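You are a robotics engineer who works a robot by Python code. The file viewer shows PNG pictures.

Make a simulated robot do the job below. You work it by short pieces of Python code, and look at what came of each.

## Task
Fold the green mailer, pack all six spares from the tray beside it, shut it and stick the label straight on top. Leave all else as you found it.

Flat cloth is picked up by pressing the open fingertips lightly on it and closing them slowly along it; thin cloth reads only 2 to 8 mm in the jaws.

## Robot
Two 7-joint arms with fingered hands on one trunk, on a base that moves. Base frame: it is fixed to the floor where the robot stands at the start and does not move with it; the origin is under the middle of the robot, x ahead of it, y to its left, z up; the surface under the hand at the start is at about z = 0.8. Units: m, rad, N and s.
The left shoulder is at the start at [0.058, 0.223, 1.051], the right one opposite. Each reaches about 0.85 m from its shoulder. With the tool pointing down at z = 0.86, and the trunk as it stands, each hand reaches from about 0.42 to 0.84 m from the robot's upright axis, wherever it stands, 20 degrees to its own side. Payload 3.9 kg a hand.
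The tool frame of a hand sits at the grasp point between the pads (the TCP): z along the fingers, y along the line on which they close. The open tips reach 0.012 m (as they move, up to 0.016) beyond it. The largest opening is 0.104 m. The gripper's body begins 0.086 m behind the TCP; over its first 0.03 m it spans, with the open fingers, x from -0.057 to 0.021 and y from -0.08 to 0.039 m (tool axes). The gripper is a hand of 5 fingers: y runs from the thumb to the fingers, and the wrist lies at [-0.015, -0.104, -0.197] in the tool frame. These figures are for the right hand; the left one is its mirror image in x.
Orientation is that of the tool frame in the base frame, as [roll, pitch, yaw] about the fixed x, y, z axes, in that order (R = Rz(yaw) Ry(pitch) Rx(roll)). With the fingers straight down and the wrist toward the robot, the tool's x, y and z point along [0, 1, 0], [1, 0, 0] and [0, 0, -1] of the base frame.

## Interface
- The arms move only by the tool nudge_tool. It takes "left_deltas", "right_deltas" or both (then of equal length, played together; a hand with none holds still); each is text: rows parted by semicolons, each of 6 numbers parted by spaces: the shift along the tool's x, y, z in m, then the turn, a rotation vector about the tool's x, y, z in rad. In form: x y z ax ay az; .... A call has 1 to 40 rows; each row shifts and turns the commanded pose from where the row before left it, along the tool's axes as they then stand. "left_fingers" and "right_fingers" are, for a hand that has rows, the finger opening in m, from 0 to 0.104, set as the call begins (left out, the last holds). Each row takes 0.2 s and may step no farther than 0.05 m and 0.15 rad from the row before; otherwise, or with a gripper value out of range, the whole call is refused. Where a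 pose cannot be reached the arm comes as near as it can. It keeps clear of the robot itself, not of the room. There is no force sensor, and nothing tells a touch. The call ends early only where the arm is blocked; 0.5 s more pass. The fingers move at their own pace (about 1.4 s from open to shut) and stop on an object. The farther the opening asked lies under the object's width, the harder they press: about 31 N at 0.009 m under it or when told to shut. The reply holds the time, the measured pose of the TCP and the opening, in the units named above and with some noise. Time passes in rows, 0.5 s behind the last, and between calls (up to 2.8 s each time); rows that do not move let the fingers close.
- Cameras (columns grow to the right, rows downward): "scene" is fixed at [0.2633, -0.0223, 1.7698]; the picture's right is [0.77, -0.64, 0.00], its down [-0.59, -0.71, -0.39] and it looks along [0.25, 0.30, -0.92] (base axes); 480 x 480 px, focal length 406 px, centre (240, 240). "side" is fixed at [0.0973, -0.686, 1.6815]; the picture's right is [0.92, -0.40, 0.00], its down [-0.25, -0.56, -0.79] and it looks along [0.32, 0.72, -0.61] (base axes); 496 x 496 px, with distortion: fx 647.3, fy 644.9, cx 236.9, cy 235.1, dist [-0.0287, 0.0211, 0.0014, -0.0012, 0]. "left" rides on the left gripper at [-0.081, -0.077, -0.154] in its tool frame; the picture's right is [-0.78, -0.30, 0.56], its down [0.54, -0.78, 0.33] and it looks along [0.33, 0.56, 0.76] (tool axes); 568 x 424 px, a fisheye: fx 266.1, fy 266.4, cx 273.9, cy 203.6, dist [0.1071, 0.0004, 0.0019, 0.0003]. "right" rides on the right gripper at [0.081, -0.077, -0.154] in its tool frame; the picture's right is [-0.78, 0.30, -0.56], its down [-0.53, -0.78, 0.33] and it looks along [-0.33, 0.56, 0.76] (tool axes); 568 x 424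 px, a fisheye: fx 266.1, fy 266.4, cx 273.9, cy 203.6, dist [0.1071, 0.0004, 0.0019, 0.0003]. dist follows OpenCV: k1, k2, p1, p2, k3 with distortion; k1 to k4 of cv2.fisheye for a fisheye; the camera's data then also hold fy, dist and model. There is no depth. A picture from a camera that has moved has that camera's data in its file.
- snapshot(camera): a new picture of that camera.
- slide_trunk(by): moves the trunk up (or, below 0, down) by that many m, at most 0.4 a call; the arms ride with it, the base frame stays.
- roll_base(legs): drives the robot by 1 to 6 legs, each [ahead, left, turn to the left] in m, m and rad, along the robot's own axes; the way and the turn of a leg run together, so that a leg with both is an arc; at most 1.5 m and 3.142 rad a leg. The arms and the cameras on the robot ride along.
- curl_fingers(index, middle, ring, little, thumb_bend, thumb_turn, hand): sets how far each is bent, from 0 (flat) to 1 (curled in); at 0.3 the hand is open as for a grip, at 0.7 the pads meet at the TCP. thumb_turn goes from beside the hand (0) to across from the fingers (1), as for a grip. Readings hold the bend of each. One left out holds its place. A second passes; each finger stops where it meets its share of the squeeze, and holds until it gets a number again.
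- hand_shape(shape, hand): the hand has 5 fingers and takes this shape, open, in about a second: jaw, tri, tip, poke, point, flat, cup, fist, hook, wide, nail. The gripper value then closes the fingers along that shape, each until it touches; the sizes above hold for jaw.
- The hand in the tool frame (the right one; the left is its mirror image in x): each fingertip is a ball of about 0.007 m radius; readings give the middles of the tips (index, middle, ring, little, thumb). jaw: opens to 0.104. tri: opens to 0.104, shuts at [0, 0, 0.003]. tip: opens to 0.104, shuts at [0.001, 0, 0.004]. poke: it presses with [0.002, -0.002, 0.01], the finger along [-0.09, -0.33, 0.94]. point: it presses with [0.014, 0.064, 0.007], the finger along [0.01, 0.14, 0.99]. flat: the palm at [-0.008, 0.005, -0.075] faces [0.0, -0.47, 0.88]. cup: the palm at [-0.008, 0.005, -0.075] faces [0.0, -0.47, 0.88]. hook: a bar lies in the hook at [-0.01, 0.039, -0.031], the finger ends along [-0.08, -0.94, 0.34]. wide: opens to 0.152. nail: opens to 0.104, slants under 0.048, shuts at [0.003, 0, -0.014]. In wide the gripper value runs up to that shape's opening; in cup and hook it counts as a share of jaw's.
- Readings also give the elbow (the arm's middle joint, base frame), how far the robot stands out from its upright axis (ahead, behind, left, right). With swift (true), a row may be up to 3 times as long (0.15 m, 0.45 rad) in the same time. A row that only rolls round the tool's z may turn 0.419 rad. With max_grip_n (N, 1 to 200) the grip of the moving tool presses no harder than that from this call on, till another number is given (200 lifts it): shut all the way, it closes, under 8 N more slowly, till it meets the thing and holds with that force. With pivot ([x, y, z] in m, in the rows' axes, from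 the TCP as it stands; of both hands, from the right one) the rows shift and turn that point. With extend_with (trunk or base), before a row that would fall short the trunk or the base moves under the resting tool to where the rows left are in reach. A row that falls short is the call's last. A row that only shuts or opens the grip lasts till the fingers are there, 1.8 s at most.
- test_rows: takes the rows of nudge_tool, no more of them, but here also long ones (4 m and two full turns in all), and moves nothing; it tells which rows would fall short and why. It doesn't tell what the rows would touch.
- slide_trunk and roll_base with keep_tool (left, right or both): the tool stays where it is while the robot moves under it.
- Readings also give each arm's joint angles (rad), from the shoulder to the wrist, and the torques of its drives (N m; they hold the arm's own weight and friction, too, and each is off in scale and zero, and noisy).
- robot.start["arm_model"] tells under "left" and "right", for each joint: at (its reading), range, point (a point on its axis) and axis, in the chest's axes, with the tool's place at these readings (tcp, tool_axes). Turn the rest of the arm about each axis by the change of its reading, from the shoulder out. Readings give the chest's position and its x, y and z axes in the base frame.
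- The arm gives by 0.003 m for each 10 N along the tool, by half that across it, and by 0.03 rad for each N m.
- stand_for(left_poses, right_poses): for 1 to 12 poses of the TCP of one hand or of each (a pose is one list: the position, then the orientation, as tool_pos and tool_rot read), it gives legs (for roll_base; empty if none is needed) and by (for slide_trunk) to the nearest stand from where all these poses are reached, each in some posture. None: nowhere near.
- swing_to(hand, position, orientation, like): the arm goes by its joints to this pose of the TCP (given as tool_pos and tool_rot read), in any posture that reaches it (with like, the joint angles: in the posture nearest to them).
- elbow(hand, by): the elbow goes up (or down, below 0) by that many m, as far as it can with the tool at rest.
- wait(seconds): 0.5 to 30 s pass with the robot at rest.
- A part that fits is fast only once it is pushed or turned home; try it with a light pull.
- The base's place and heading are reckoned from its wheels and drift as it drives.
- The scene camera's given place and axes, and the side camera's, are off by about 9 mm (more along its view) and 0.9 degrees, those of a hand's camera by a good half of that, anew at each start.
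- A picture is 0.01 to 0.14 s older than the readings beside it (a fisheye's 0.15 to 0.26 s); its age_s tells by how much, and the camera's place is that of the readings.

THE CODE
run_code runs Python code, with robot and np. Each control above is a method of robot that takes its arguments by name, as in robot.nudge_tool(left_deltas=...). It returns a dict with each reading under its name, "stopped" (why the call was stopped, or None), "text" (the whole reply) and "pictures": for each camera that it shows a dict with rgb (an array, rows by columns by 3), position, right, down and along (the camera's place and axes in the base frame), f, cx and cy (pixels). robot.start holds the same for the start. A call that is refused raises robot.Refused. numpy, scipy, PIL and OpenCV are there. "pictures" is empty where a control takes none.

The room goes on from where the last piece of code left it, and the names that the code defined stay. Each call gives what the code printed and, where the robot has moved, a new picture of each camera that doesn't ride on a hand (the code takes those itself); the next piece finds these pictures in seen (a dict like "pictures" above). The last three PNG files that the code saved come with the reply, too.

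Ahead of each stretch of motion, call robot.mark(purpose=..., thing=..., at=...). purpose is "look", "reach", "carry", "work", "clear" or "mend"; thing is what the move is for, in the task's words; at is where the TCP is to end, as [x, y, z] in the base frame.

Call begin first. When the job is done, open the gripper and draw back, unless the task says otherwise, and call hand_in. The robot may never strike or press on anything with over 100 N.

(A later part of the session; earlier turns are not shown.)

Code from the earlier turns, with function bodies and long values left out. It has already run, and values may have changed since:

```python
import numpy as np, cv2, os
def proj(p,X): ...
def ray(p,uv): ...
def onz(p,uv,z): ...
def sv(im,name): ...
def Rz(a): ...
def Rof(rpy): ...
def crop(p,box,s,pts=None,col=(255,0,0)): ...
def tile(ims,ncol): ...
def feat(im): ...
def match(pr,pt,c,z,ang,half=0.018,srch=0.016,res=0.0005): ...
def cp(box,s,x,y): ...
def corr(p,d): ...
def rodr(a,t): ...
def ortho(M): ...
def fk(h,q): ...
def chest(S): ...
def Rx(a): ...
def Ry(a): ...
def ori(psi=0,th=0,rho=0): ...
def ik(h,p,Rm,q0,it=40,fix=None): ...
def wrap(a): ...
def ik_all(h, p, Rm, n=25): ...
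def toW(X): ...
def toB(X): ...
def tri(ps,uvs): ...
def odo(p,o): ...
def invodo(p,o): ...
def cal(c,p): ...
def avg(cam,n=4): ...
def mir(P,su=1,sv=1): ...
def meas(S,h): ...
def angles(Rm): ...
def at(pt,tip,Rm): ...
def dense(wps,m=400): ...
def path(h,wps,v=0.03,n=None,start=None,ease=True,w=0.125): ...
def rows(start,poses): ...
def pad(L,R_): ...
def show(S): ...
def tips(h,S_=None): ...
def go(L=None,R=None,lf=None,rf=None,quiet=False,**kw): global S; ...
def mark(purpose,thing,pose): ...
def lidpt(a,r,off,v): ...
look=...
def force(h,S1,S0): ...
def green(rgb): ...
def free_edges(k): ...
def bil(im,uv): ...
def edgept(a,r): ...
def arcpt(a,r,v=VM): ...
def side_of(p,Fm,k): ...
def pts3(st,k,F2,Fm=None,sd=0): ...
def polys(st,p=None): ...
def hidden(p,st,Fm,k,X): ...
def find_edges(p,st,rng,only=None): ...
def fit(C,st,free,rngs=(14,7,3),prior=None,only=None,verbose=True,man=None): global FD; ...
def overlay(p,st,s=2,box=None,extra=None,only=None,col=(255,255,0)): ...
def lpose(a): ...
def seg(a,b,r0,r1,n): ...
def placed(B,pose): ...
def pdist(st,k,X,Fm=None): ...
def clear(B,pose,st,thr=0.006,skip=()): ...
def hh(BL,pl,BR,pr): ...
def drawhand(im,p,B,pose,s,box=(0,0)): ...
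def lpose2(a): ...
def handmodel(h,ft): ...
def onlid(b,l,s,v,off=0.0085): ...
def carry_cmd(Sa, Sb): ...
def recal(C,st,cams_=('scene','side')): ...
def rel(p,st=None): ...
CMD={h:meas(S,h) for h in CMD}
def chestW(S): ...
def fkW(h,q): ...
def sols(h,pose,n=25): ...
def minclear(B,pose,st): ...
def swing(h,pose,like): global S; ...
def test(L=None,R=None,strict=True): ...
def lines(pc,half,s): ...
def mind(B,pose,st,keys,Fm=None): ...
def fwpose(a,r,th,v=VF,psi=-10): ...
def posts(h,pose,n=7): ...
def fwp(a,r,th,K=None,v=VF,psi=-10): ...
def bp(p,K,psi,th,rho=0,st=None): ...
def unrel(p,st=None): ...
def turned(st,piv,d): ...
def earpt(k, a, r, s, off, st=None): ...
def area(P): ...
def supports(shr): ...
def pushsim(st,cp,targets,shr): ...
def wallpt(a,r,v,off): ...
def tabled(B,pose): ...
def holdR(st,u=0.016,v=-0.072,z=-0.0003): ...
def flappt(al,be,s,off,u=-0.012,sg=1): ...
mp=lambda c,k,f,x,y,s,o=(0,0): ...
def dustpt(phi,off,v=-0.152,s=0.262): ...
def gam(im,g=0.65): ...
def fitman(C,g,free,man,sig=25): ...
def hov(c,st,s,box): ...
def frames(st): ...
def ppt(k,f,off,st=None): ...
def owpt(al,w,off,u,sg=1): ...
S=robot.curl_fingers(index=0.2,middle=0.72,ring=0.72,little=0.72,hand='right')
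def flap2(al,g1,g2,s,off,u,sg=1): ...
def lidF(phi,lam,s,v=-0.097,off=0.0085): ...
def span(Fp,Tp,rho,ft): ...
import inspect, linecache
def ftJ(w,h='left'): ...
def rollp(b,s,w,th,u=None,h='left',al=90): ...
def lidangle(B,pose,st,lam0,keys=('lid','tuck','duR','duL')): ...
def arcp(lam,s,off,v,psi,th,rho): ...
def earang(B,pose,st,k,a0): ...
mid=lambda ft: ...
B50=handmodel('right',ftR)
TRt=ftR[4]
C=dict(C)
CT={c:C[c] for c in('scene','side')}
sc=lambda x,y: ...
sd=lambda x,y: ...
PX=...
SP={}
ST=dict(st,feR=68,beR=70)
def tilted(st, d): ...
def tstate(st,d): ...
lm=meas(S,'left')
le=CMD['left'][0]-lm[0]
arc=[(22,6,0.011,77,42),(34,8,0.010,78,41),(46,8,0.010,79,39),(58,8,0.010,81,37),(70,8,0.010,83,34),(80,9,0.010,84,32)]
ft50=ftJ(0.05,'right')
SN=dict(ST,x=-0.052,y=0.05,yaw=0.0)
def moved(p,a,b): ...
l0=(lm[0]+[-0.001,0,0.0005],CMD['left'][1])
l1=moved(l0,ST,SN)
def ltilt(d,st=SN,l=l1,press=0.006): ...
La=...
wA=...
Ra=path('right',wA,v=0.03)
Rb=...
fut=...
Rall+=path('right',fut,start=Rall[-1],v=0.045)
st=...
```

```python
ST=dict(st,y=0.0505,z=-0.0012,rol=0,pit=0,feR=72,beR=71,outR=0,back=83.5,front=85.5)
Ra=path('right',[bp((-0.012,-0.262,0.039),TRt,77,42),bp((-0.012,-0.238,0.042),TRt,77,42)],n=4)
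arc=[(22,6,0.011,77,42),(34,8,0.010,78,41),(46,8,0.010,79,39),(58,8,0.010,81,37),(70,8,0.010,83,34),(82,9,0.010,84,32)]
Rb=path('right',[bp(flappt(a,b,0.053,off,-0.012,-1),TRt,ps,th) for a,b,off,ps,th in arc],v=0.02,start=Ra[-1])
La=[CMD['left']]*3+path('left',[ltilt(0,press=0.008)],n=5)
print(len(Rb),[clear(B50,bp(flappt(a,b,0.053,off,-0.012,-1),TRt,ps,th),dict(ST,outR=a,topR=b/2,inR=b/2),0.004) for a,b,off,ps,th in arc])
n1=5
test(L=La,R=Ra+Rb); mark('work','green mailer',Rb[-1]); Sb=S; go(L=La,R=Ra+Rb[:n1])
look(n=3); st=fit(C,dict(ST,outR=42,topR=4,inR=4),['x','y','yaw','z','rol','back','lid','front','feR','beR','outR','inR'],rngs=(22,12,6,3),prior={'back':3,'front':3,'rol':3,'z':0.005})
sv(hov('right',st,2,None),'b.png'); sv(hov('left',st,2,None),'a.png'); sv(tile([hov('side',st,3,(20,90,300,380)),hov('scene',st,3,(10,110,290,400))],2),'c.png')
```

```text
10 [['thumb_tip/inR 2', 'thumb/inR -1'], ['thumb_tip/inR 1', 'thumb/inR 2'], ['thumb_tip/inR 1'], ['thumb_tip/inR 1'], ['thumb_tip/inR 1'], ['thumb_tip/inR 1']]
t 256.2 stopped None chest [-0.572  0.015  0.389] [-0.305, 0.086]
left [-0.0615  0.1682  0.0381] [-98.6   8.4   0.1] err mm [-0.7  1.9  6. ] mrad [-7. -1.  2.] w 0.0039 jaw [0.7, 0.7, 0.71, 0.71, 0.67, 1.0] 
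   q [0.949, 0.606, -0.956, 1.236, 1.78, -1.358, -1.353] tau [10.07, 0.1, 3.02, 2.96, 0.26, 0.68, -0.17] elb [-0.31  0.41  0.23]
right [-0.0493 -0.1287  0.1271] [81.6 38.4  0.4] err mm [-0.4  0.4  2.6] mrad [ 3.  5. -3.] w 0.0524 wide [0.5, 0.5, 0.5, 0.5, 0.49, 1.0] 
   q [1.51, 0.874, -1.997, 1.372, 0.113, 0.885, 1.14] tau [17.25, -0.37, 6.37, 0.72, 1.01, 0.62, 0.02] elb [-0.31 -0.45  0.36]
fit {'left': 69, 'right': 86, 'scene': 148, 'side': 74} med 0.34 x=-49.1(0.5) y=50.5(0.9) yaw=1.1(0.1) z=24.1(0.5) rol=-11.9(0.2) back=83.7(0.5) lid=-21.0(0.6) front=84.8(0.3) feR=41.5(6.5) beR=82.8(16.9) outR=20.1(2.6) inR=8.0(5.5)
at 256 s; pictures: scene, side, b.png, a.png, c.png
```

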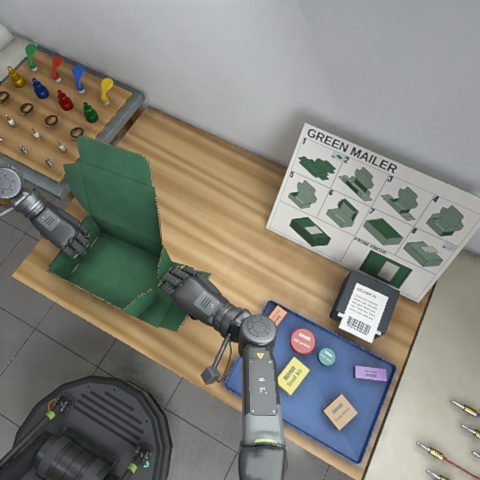

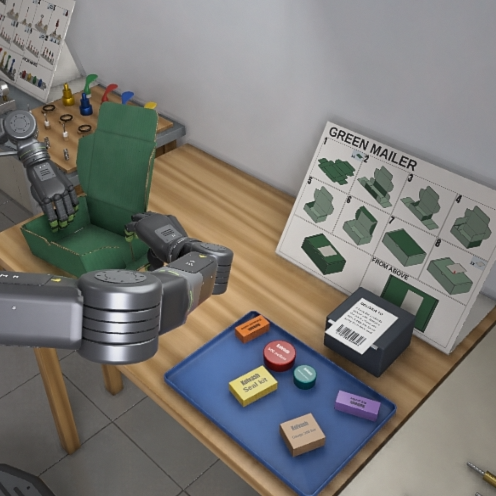

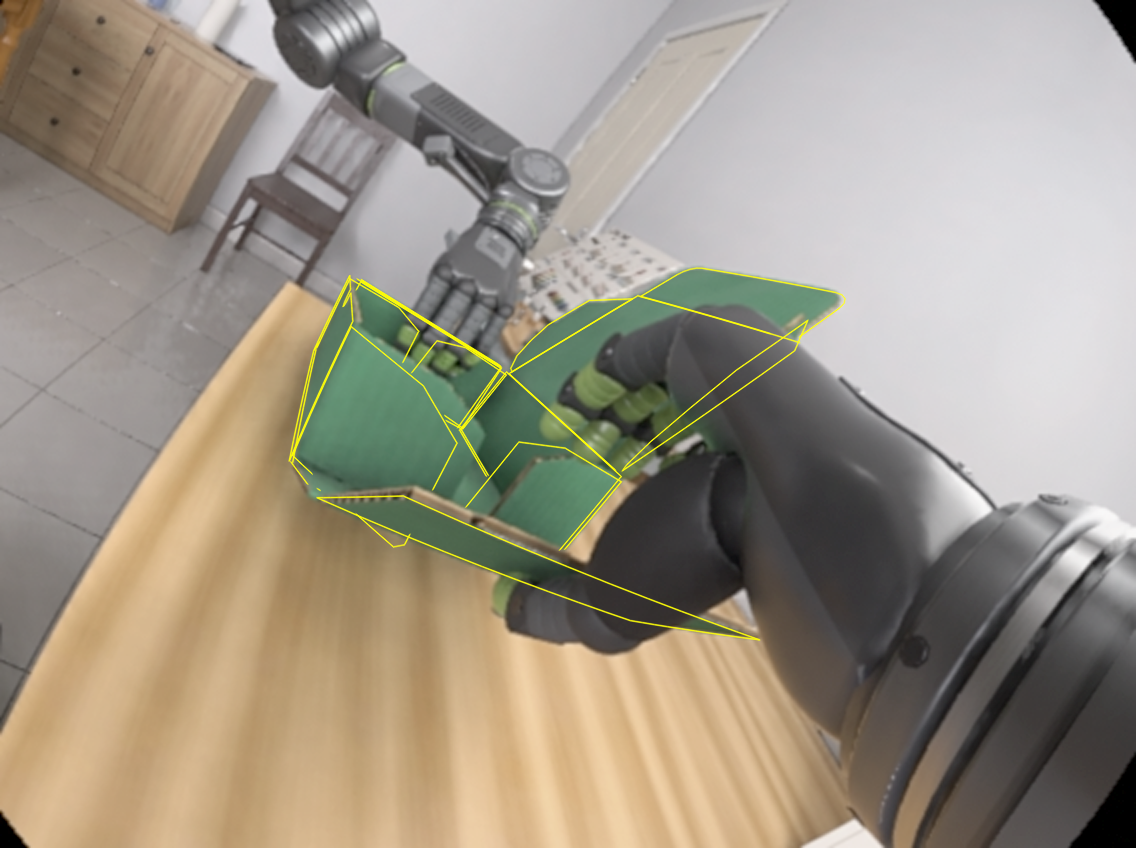

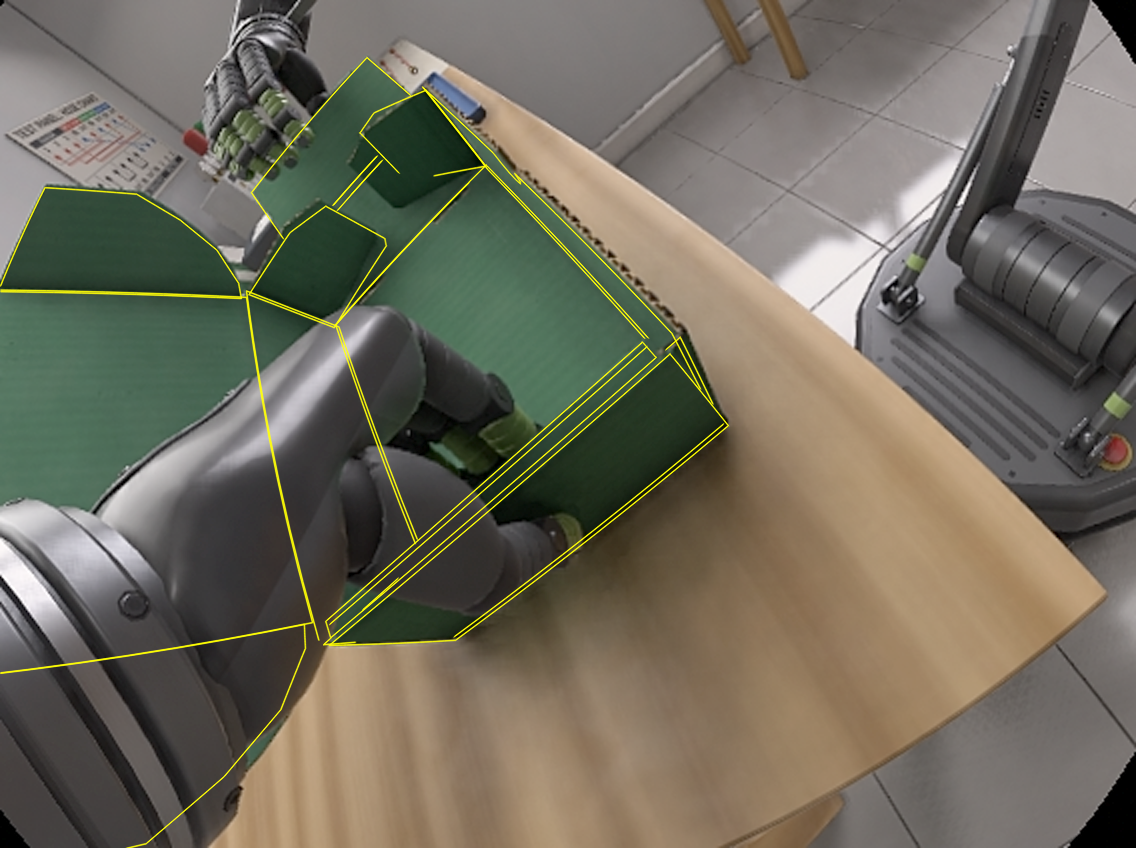

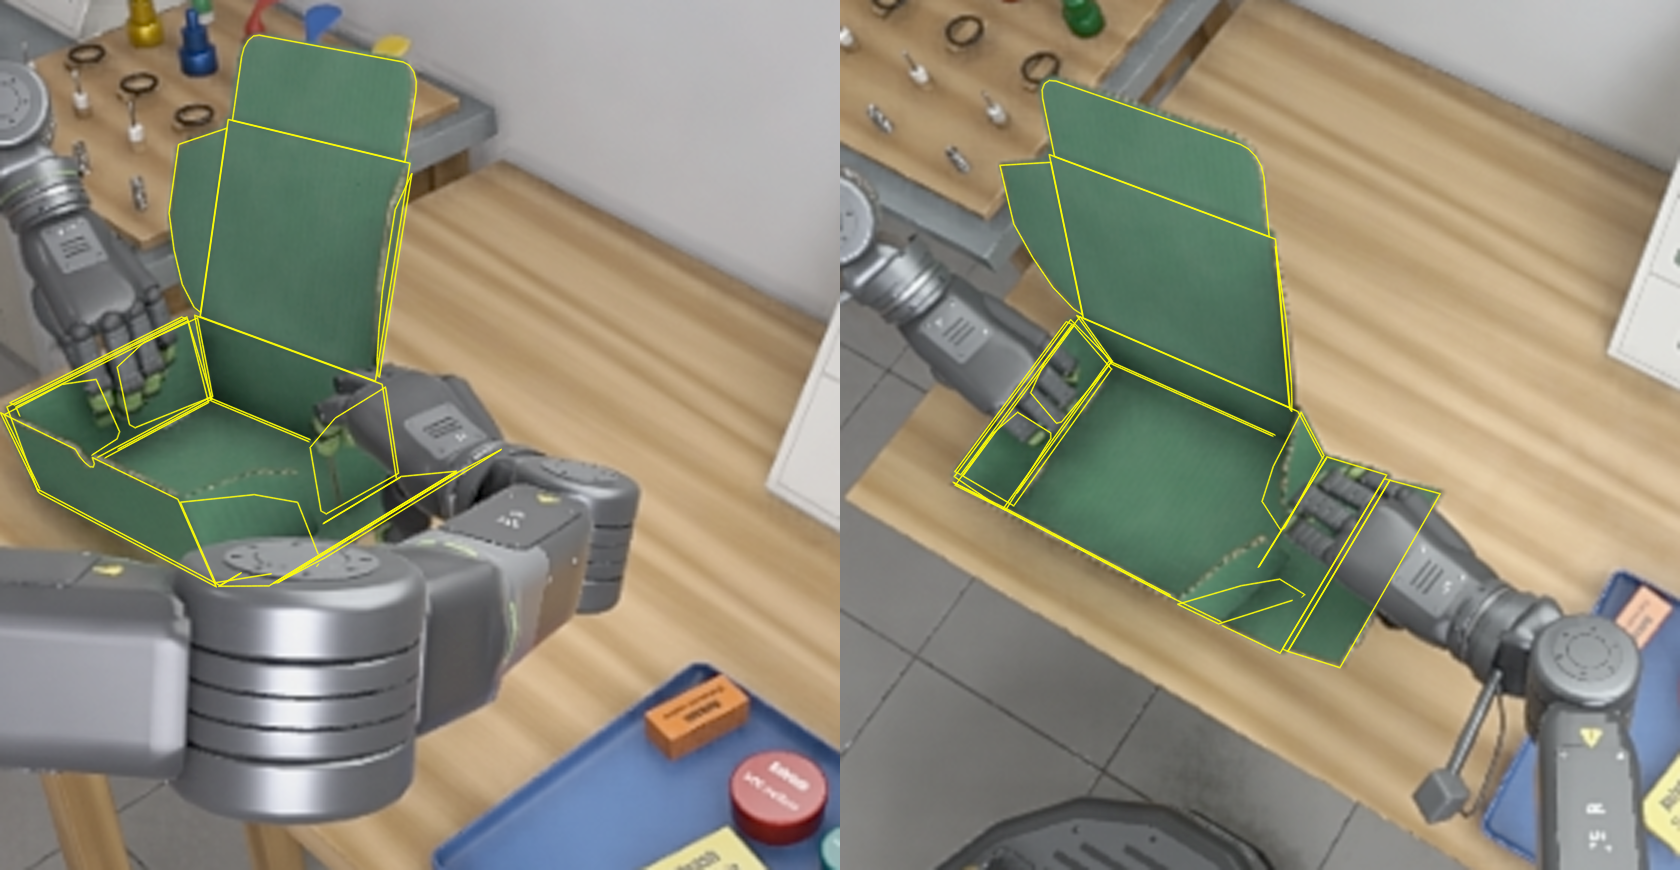

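```python
SF=dict(st,y=st['y']-0.0026,z=-0.0012,rol=0,feR=72,beR=71,outR=45,topR=4,inR=4); STt=dict(st,feR=72,beR=71)
for w in(0.08,0.104):
  ft=ftJ(w); Bq=handmodel('left',ft)
  for th in(2,-4,-10):
    for v in(0.065,0.05,0.035):
        p=bp((0.008,v,0.0096),ft[1],-92,th,st=SF)
        print(w,th,v,unrel(p[0]+p[1]@ft[4],SF).round(3),clear(Bq,p,SF,0.005,skip=('base',)))
```

```text
0.08 2 0.065 [0.    0.16  0.008] ['index_tip/table 4', 'middle_tip/table 3', 'thumb_tip/table 1', 'palm/topL 4', 'palm/inL 5']
0.08 2 0.05 [0.    0.145 0.008] ['index_tip/table 4', 'middle_tip/table 3', 'thumb_tip/table 1', 'thumb/outL -3', 'thumb/topL -2', 'thumb/inL 3']
0.08 2 0.035 [0.    0.13  0.008] ['index_tip/table 4', 'middle_tip/table 3', 'thumb_tip/table 1', 'thumb_tip/outL 3', 'thumb/feL -3', 'thumb/beL 0', 'thumb/outL -12', 'thumb/topL -13', 'thumb/inL -10']
0.08 -4 0.065 [0.    0.16  0.018] ['index_tip/table 4', 'middle_tip/table 3']
0.08 -4 0.05 [0.    0.145 0.018] ['index_tip/table 4', 'middle_tip/table 3', 'thumb/outL -2', 'thumb/topL -3', 'thumb/inL 1']
0.08 -4 0.035 [0.    0.13  0.018] ['index_tip/table 4', 'middle_tip/table 3', 'thumb_tip/outL 2', 'thumb/feL 0', 'thumb/beL 3', 'thumb/outL -11', 'thumb/topL -12', 'thumb/inL -9']
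0.08 -10 0.065 [0.    0.159 0.028] ['index_tip/table 4', 'middle_tip/table 3']
0.08 -10 0.05 [0.    0.144 0.028] ['index_tip/table 4', 'middle_tip/table 3', 'thumb/outL -2', 'thumb/topL -2', 'thumb/inL 2']
0.08 -10 0.035 [0.    0.129 0.028] ['index_tip/table 4', 'middle_tip/table 3', 'thumb_tip/outL 1', 'thumb/feL -1', 'thumb/beL 2', 'thumb/outL -9', 'thumb/topL -11', 'thumb/inL -6']
0.104 2 0.065 [0.001 0.184 0.007] ['index/topL 0', 'index/inL -0', 'middle_tip/table 3', 'middle/topL 4', 'middle/inL 3', 'ring/topL 2', 'ring/inL 2', 'little/beL 4', 'little/outL 5', 'little/topL 1', 'little/inL 2', 'thumb_tip/table 0', 'palm/beL 3', 'palm/outL 2', 'palm/topL 0', 'palm/inL 1']
0.104 2 0.05 [0.001 0.169 0.007] ['middle_tip/table 3', 'thumb_tip/table 0']
0.104 2 0.035 [0.001 0.154 0.007] ['middle_tip/table 3', 'thumb_tip/table 0', 'thumb/feL 4', 'thumb/outL -6', 'thumb/topL -6', 'thumb/inL -0']
0.104 -4 0.065 [0.001 0.184 0.02 ] ['middle_tip/table 3']
0.104 -4 0.05 [0.001 0.169 0.02 ] ['middle_tip/table 3']
0.104 -4 0.035 [0.001 0.154 0.02 ] ['middle_tip/table 3', 'thumb/outL -4', 'thumb/topL -4', 'thumb/inL -1']
0.104 -10 0.065 [0.001 0.182 0.032] ['middle_tip/table 3']
0.104 -10 0.05 [0.001 0.167 0.032] ['middle_tip/table 3']
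0.104 -10 0.035 [0.001 0.152 0.032] ['middle_tip/table 3', 'thumb/outL -1', 'thumb/topL -2', 'thumb/inL 1']
at 256 s; pictures: none, as the robot has not moved
```

```python
ft104=ftJ(0.104); BL104=handmodel('left',ft104)
pq=bp((0.004,0.056,0.0096),ft104[1],-93,-3,st=SF); pq2=(pq[0]+[0,0,-0.009],pq[1])
lm=meas(S,'left')
La=[(lm[0]+[0,0.002,0],CMD['left'][1])]*2+path('left',[pq,pq2],n=7,start=(lm[0]+[0,0.002,0],CMD['left'][1]))
test(L=La); mark('work','green mailer',pq2); go(L=La,lf=0.104,max_grip_n=200)
look(n=3); st=fit(C,dict(SF),['x','y','yaw','z','rol','back','lid','front','feR','beR','outR','inR'],rngs=(22,12,6,3),prior={'back':3,'front':3,'rol':3,'z':0.005})
print(unrel(tips('right'),st).round(3),unrel(tips('left'),st).round(3))
sv(hov('right',st,2,None),'b.png'); sv(hov('left',st,2,None),'a.png'); sv(tile([hov('side',st,3,(20,90,300,380)),hov('scene',st,3,(10,110,290,400))],2),'c.png')
```

```text
t 258.7 stopped None chest [-0.571  0.014  0.391] [-0.305, 0.086]
left [-0.0542  0.1609  0.0162] [-92.1  -2.    0.4] err mm [ 1.  -2.   8.5] mrad [-18.  -6.  -4.] w 0.104 jaw [0.29, 0.29, 0.3, 0.31, 0.3, 0.97] 
   q [0.963, 0.588, -1.038, 1.307, 1.578, -1.26, -1.126] tau [9.59, 3.22, 3.08, 0.91, -0.69, 0.0, -0.11] elb [-0.3   0.41  0.23]
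right [-0.0491 -0.1299  0.1252] [81.8 38.3  0.1] err mm [-0.3 -0.8  0.7] mrad [ 0.  1. -3.] w 0.0524 wide [0.5, 0.5, 0.5, 0.5, 0.5, 1.0] 
   q [1.511, 0.876, -1.998, 1.375, 0.11, 0.88, 1.14] tau [17.89, -0.01, 6.17, 1.17, 0.98, 0.64, 0.12] elb [-0.31 -0.45  0.36]
fit {'left': 66, 'right': 88, 'scene': 156, 'side': 96} med 0.3 x=-46.5(0.5) y=58.1(0.7) yaw=0.8(0.1) z=-1.6(0.5) rol=0.1(0.1) back=82.0(0.5) lid=-20.9(0.6) front=82.7(0.4) feR=42.3(2.2) beR=67.8(1.5) outR=26.0(0.6) inR=44.6(1.4)
[[-0.006 -0.159  0.143]
 [ 0.011 -0.163  0.143]
 [ 0.026 -0.166  0.146]
 [ 0.04  -0.174  0.157]
 [-0.009 -0.214  0.102]] [[-0.015  0.042  0.012]
 [ 0.002  0.042  0.01 ]
 [ 0.019  0.041  0.014]
 [ 0.033  0.044  0.034]
 [-0.003  0.162  0.017]]
at 259 s; pictures: scene, side, b.png, a.png, c.png
```

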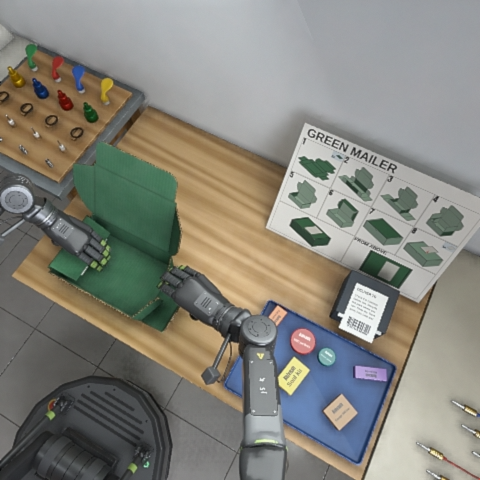

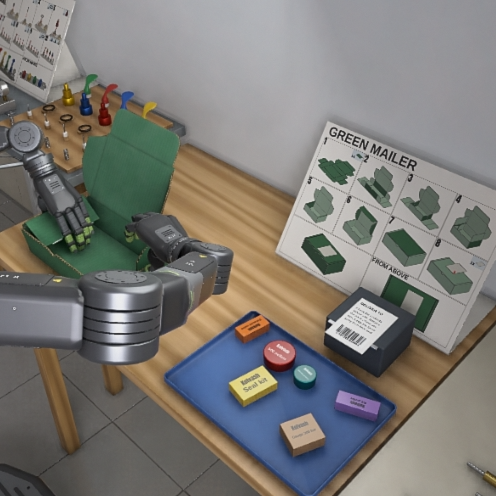

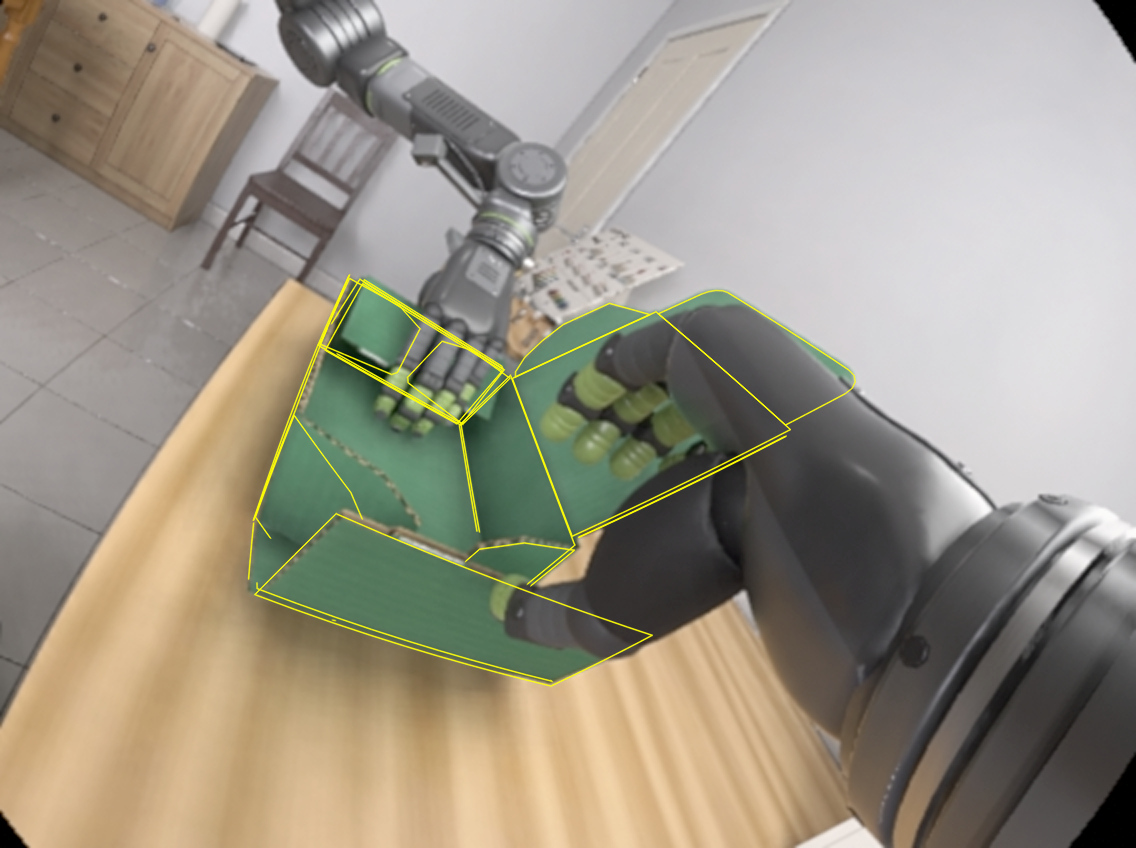

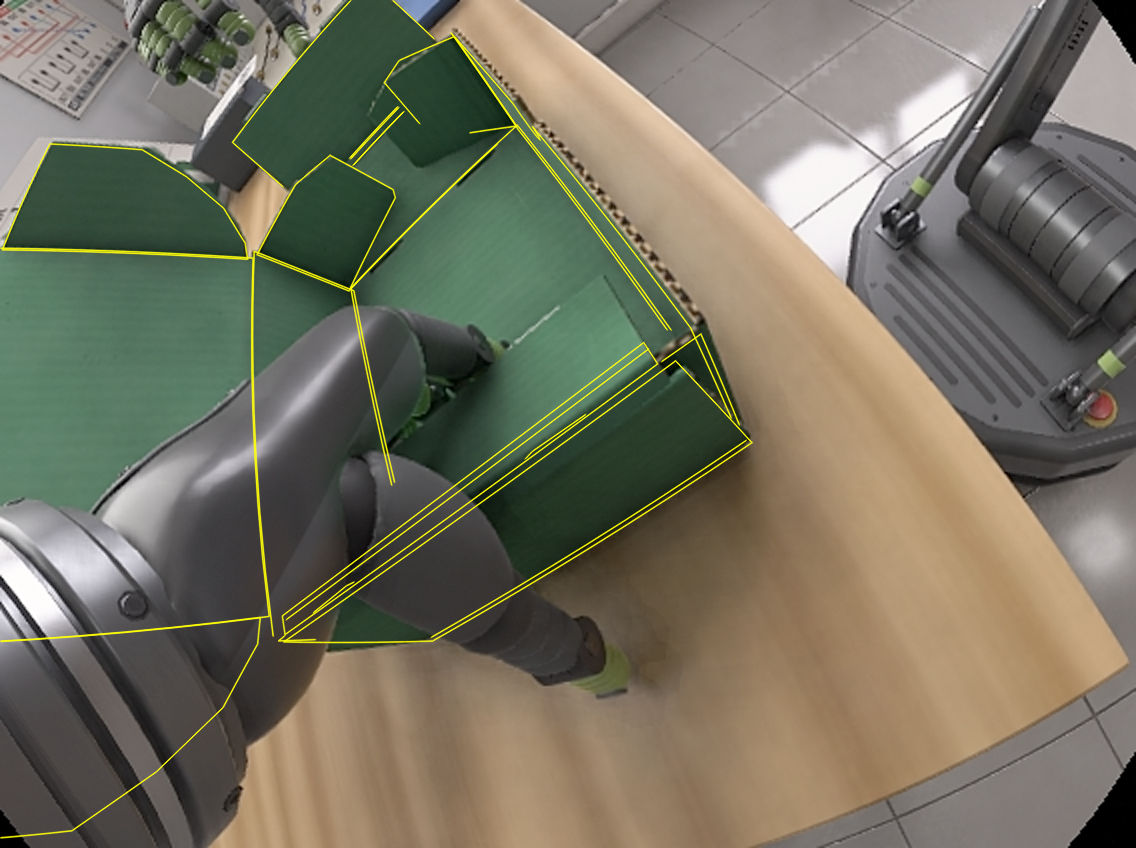

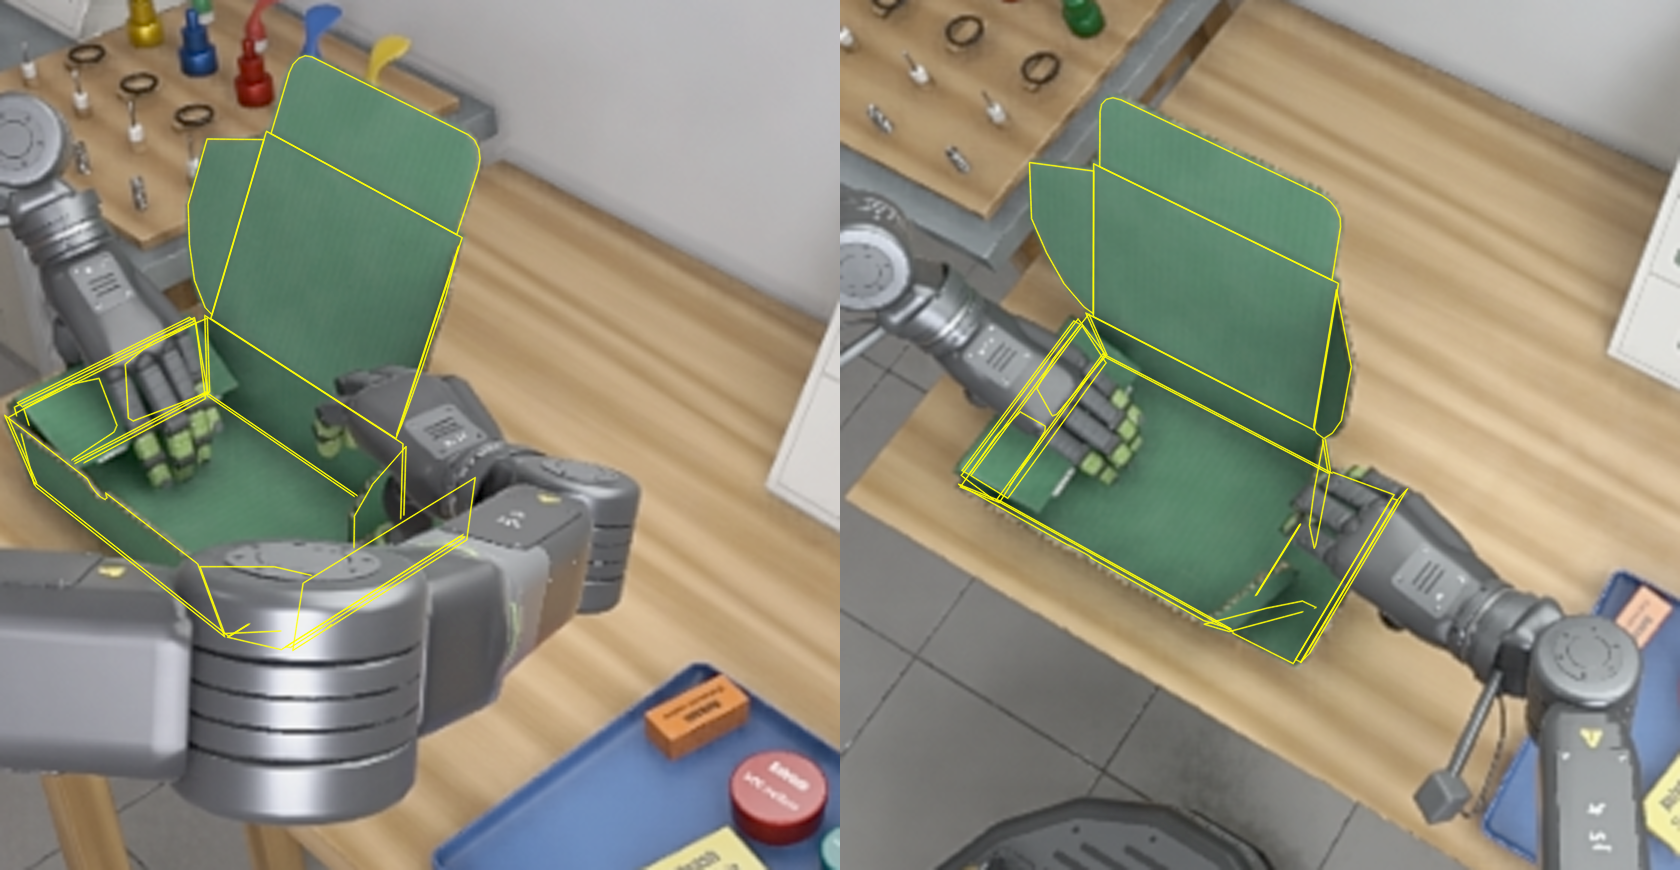

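```python
look(n=6)
g=dict(st,z=-0.0012,rol=0,feR=72,beR=70,outR=27,topR=22,inR=22,outL=85,topL=70,inL=58)
st=fit(C,g,['x','y','yaw','back','lid','front','feR','beR','outR','inR','outL','inL'],rngs=(10,6,3),prior={'back':3,'front':3,'feR':8,'beR':8})
sv(tile([gam(crop(C['left'],(100,0,290,160),5),0.5),hov('left',st,5,(100,0,290,160))],2),'a.png')
sv(tile([gam(crop(C['right'],(110,120,340,350),4),0.6),hov('right',st,4,(110,120,340,350))],2),'b.png')
sv(tile([hov('side',st,4,(10,170,200,330)),hov('scene',st,4,(40,200,230,360))],2),'c.png')
for k,f in(('feR',(-0.08,-0.184)),('feR',(-0.084,-0.188)),('beR',(0.08,-0.184))): print(k,ppt(k,f,0.0013,st).round(4))
```

```text
fit {'left': 63, 'right': 79, 'scene': 154, 'side': 99} med 0.29 x=-46.1(0.5) y=57.5(0.6) yaw=0.8(0.1) back=82.4(0.4) lid=-21.5(0.6) front=82.4(0.4) feR=71.7(7.9) beR=68.1(1.5) outR=24.2(0.6) inR=28.5(1.3) outL=85.7(1.0) inL=83.6(21.0)
feR [-0.0124 -0.1379  0.0122]
feR [-0.0092 -0.1392  0.0167]
beR [ 0.014  -0.1419  0.0119]
at 259 s; pictures: a.png, b.png, c.png
```

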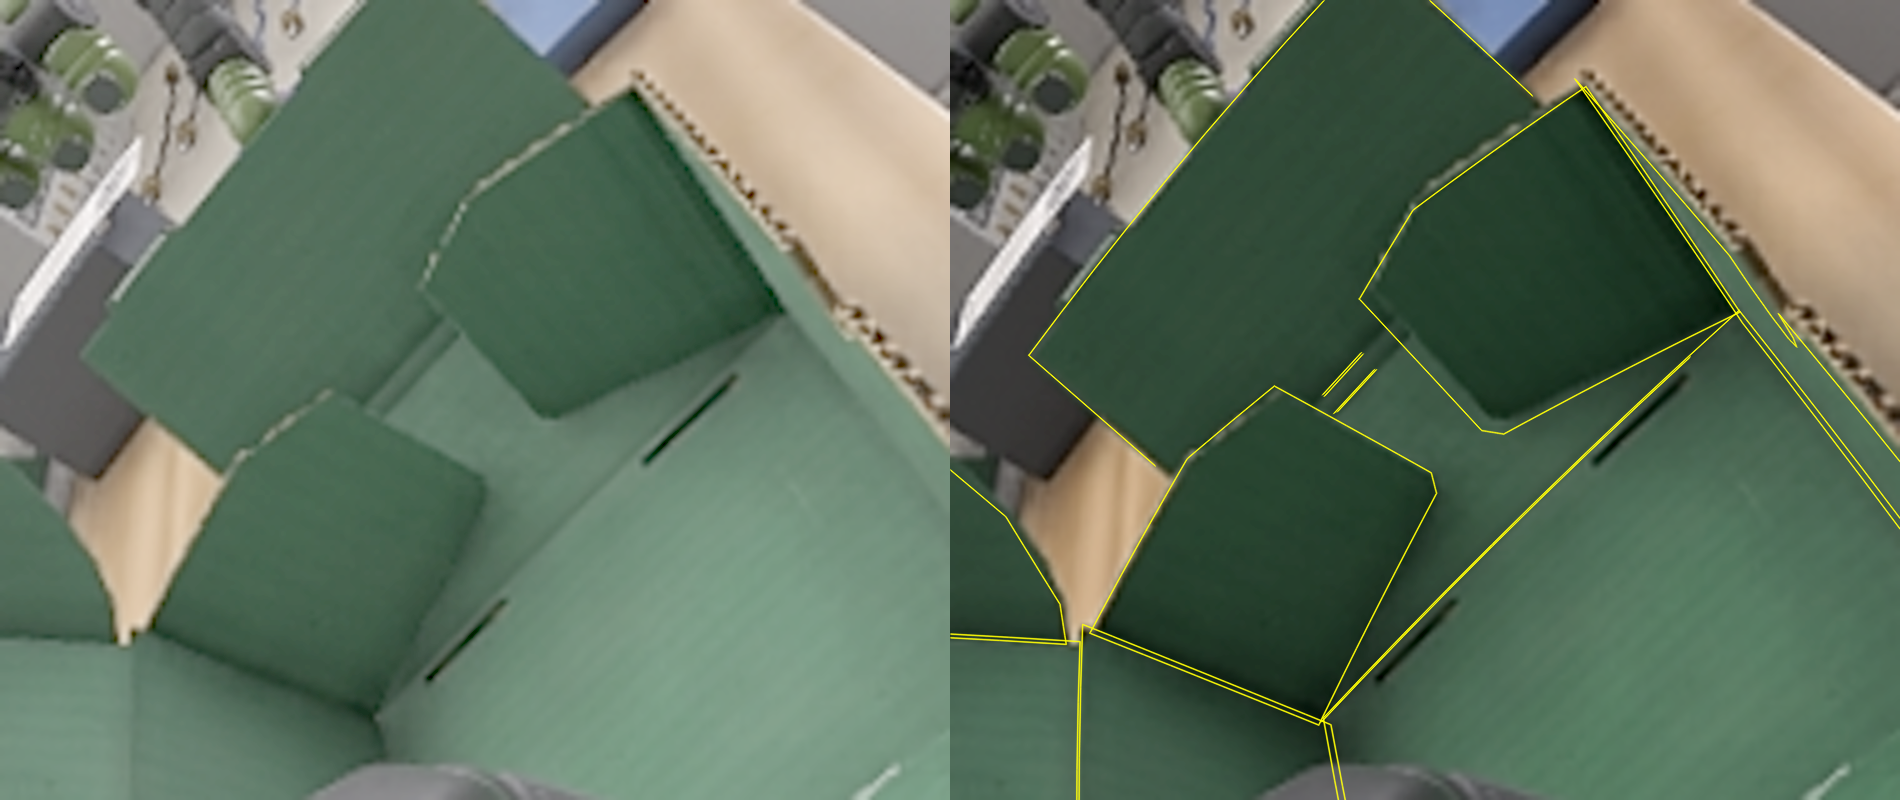

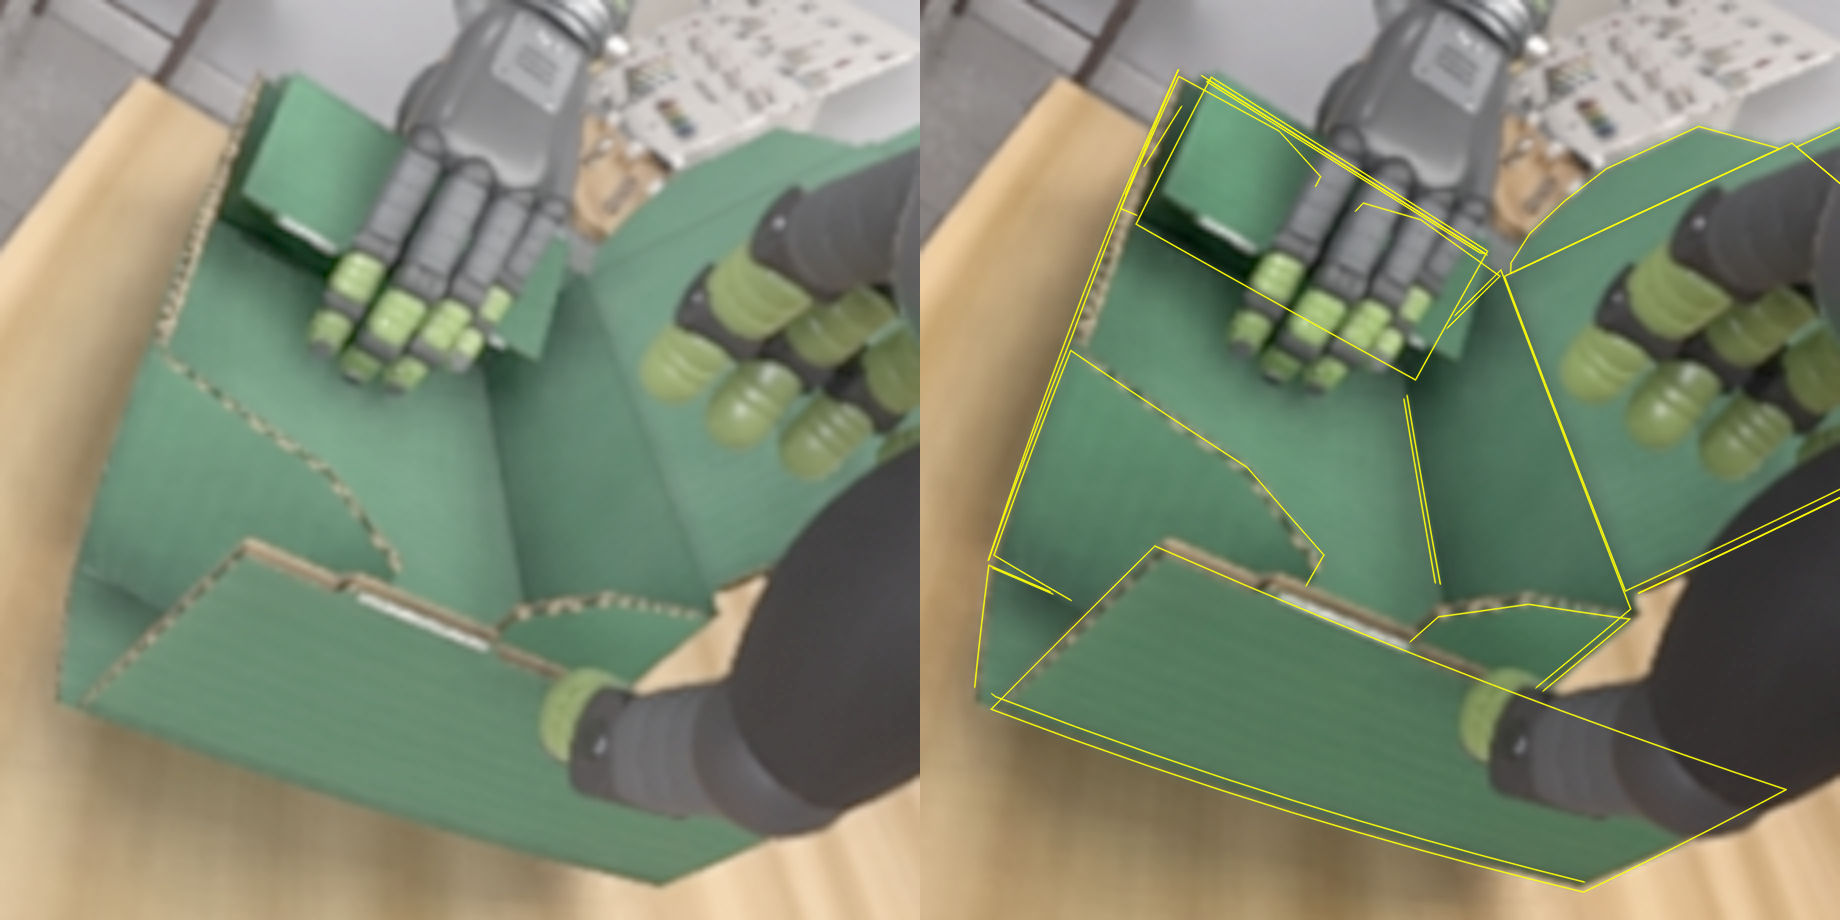

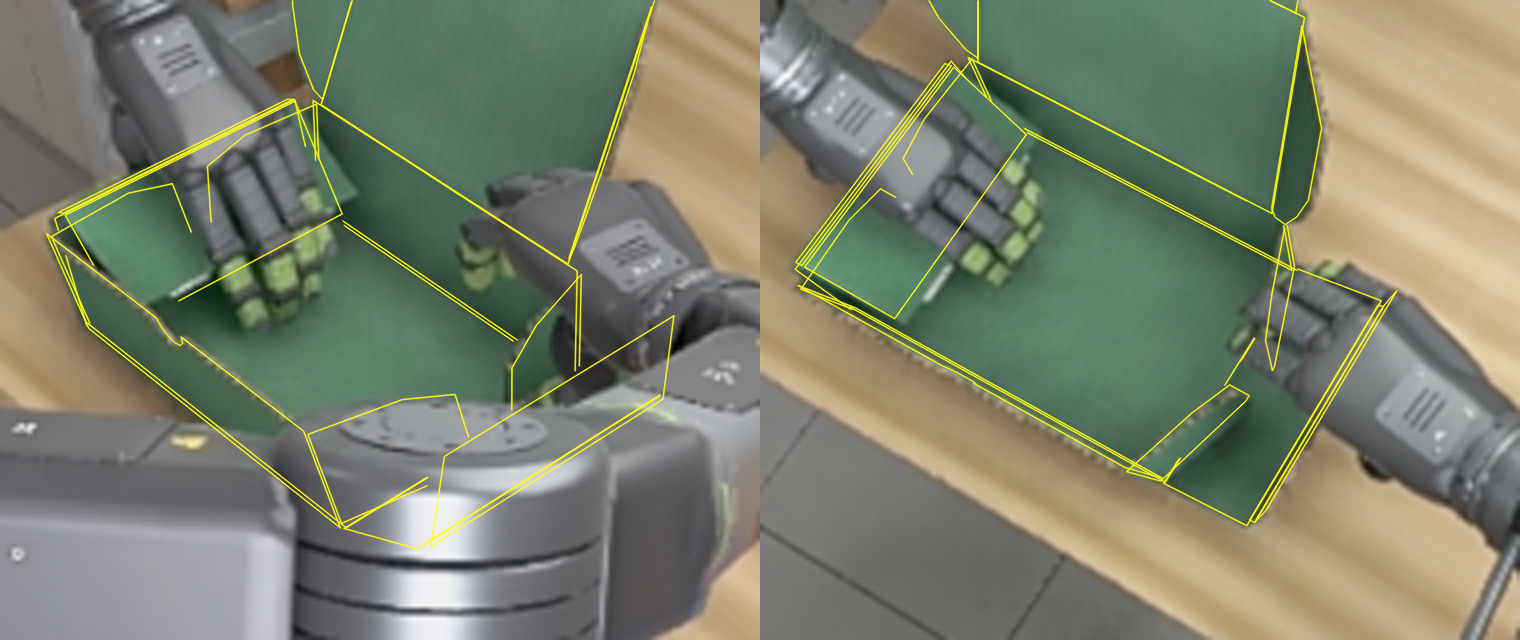

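```python
ST=dict(st,front=80.5,feR=69,topL=70,inL=58); al,g1,g2=ST['outR'],ST['topR'],ST['inR']
p1=bp(flap2(al,g1,g2,0.050,0.0105,-0.010,-1),TRt,88,24); p2=bp(flap2(al,g1,g2,0.046,0.0,-0.008,-1),(0,0,0.003),90,17)
ft0=ftJ(0.002,'right'); B0=handmodel('right',ft0)
print(unrel(p1[0]).round(3),unrel(p2[0]).round(3),clear(B50,p1,ST,0.004),clear(B0,p2,ST,0.004))
Ra=path('right',[p1],n=4); Rb=path('right',[p2],n=4,start=p1,ease=False)+[p2]*2
def pinchp(a,b,th,s=0.046): return bp(flap2(a,b/2,b/2,s,0.0,-0.008,-1),(0,0,0.003),90,th)
fut=[pinchp(a,b,th) for a,b,th in[(34,44,15),(46,38,11),(60,34,6),(76,30,2),(90,28,0)]]
for p,(a,b) in zip(fut,[(34,44),(46,38),(60,34),(76,30),(90,28)]): print(clear(B0,p,dict(ST,outR=a,topR=b/2,inR=b/2,feR=88,beR=88),0.003))
test(R=Ra+Rb+path('right',fut,start=p2))
mark('reach','green mailer',p2); go(R=Ra,quiet=True); go(R=Rb,rf=0.0,max_grip_n=14)
print(S['right_fingertips'])
look(n=4); st=fit(C,dict(ST),['x','y','yaw','back','lid','front','beR','outR','inR'],rngs=(12,6,3),prior={'back':3,'front':3,'beR':8})
sv(hov('left',st,2,None),'a.png'); sv(hov('right',st,2,None),'b.png')
```

```text
[-0.009 -0.182  0.097] [-0.008 -0.201  0.081] ['thumb_tip/inR 1'] ['index_tip/inR -1', 'middle_tip/inR -1', 'ring_tip/inR 0', 'little_tip/inR 2', 'thumb_tip/inR -0']
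['index_tip/inR -1', 'middle_tip/inR -1', 'ring_tip/inR 0', 'little_tip/inR 1', 'thumb_tip/inR -0']
['index_tip/inR -1', 'middle_tip/inR -1', 'ring_tip/inR -0', 'little_tip/inR 1', 'thumb_tip/inR -0']
['index_tip/inR -1', 'middle_tip/inR -1', 'ring_tip/inR -0', 'little_tip/inR -1', 'thumb_tip/inR -0']
['index_tip/inR -1', 'middle_tip/inR -1', 'ring_tip/inR -1', 'little_tip/inR -3', 'thumb_tip/inR -1']
['index_tip/inR -1', 'middle_tip/inR -1', 'ring_tip/inR -2', 'little_tip/inR -6', 'little/inR 3', 'thumb_tip/inR -1']
t 262.7 stopped None chest [-0.571  0.014  0.39 ] [-0.305, 0.086]
left [-0.0544  0.159   0.0159] [-92.   -1.7   0.4] err mm [ 0.8 -4.   8.2] mrad [-23.  -6.  -3.] w 0.1028 jaw [0.3, 0.3, 0.3, 0.29, 0.3, 0.97] 
   q [0.962, 0.586, -1.037, 1.307, 1.581, -1.258, -1.126] tau [10.07, 4.72, 2.5, 0.69, -1.18, -0.58, -0.02] elb [-0.3   0.4   0.23]
right [-0.0534 -0.1446  0.0823] [90.5 17.   0.2] err mm [-2.1 -0.7  0.9] mrad [-0.  4. -3.] w 0.0029 wide [0.72, 0.72, 0.72, 0.72, 0.62, 1.0] 
   q [1.667, 0.733, -2.194, 1.314, -0.183, 0.881, 1.344] tau [18.41, -1.21, 5.55, -0.75, 0.81, 0.18, 0.05] elb [-0.27 -0.41  0.39]
[[0.0033, -0.0034, 0.0018], [-0.011, -0.0008, 0.0019], [-0.027, -0.0008, -0.0003], [-0.0424, 0.001, -0.0117], [0.0, -0.0155, 0.0004]]
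fit {'left': 60, 'right': 129, 'scene': 163, 'side': 94} med 0.3 x=-46.9(0.5) y=60.6(0.5) yaw=0.7(0.1) back=81.9(0.4) lid=-20.6(0.6) front=83.5(0.3) beR=66.4(1.5) outR=20.9(1.3) inR=20.3(2.6)
at 263 s; pictures: scene, side, a.png, b.png
```

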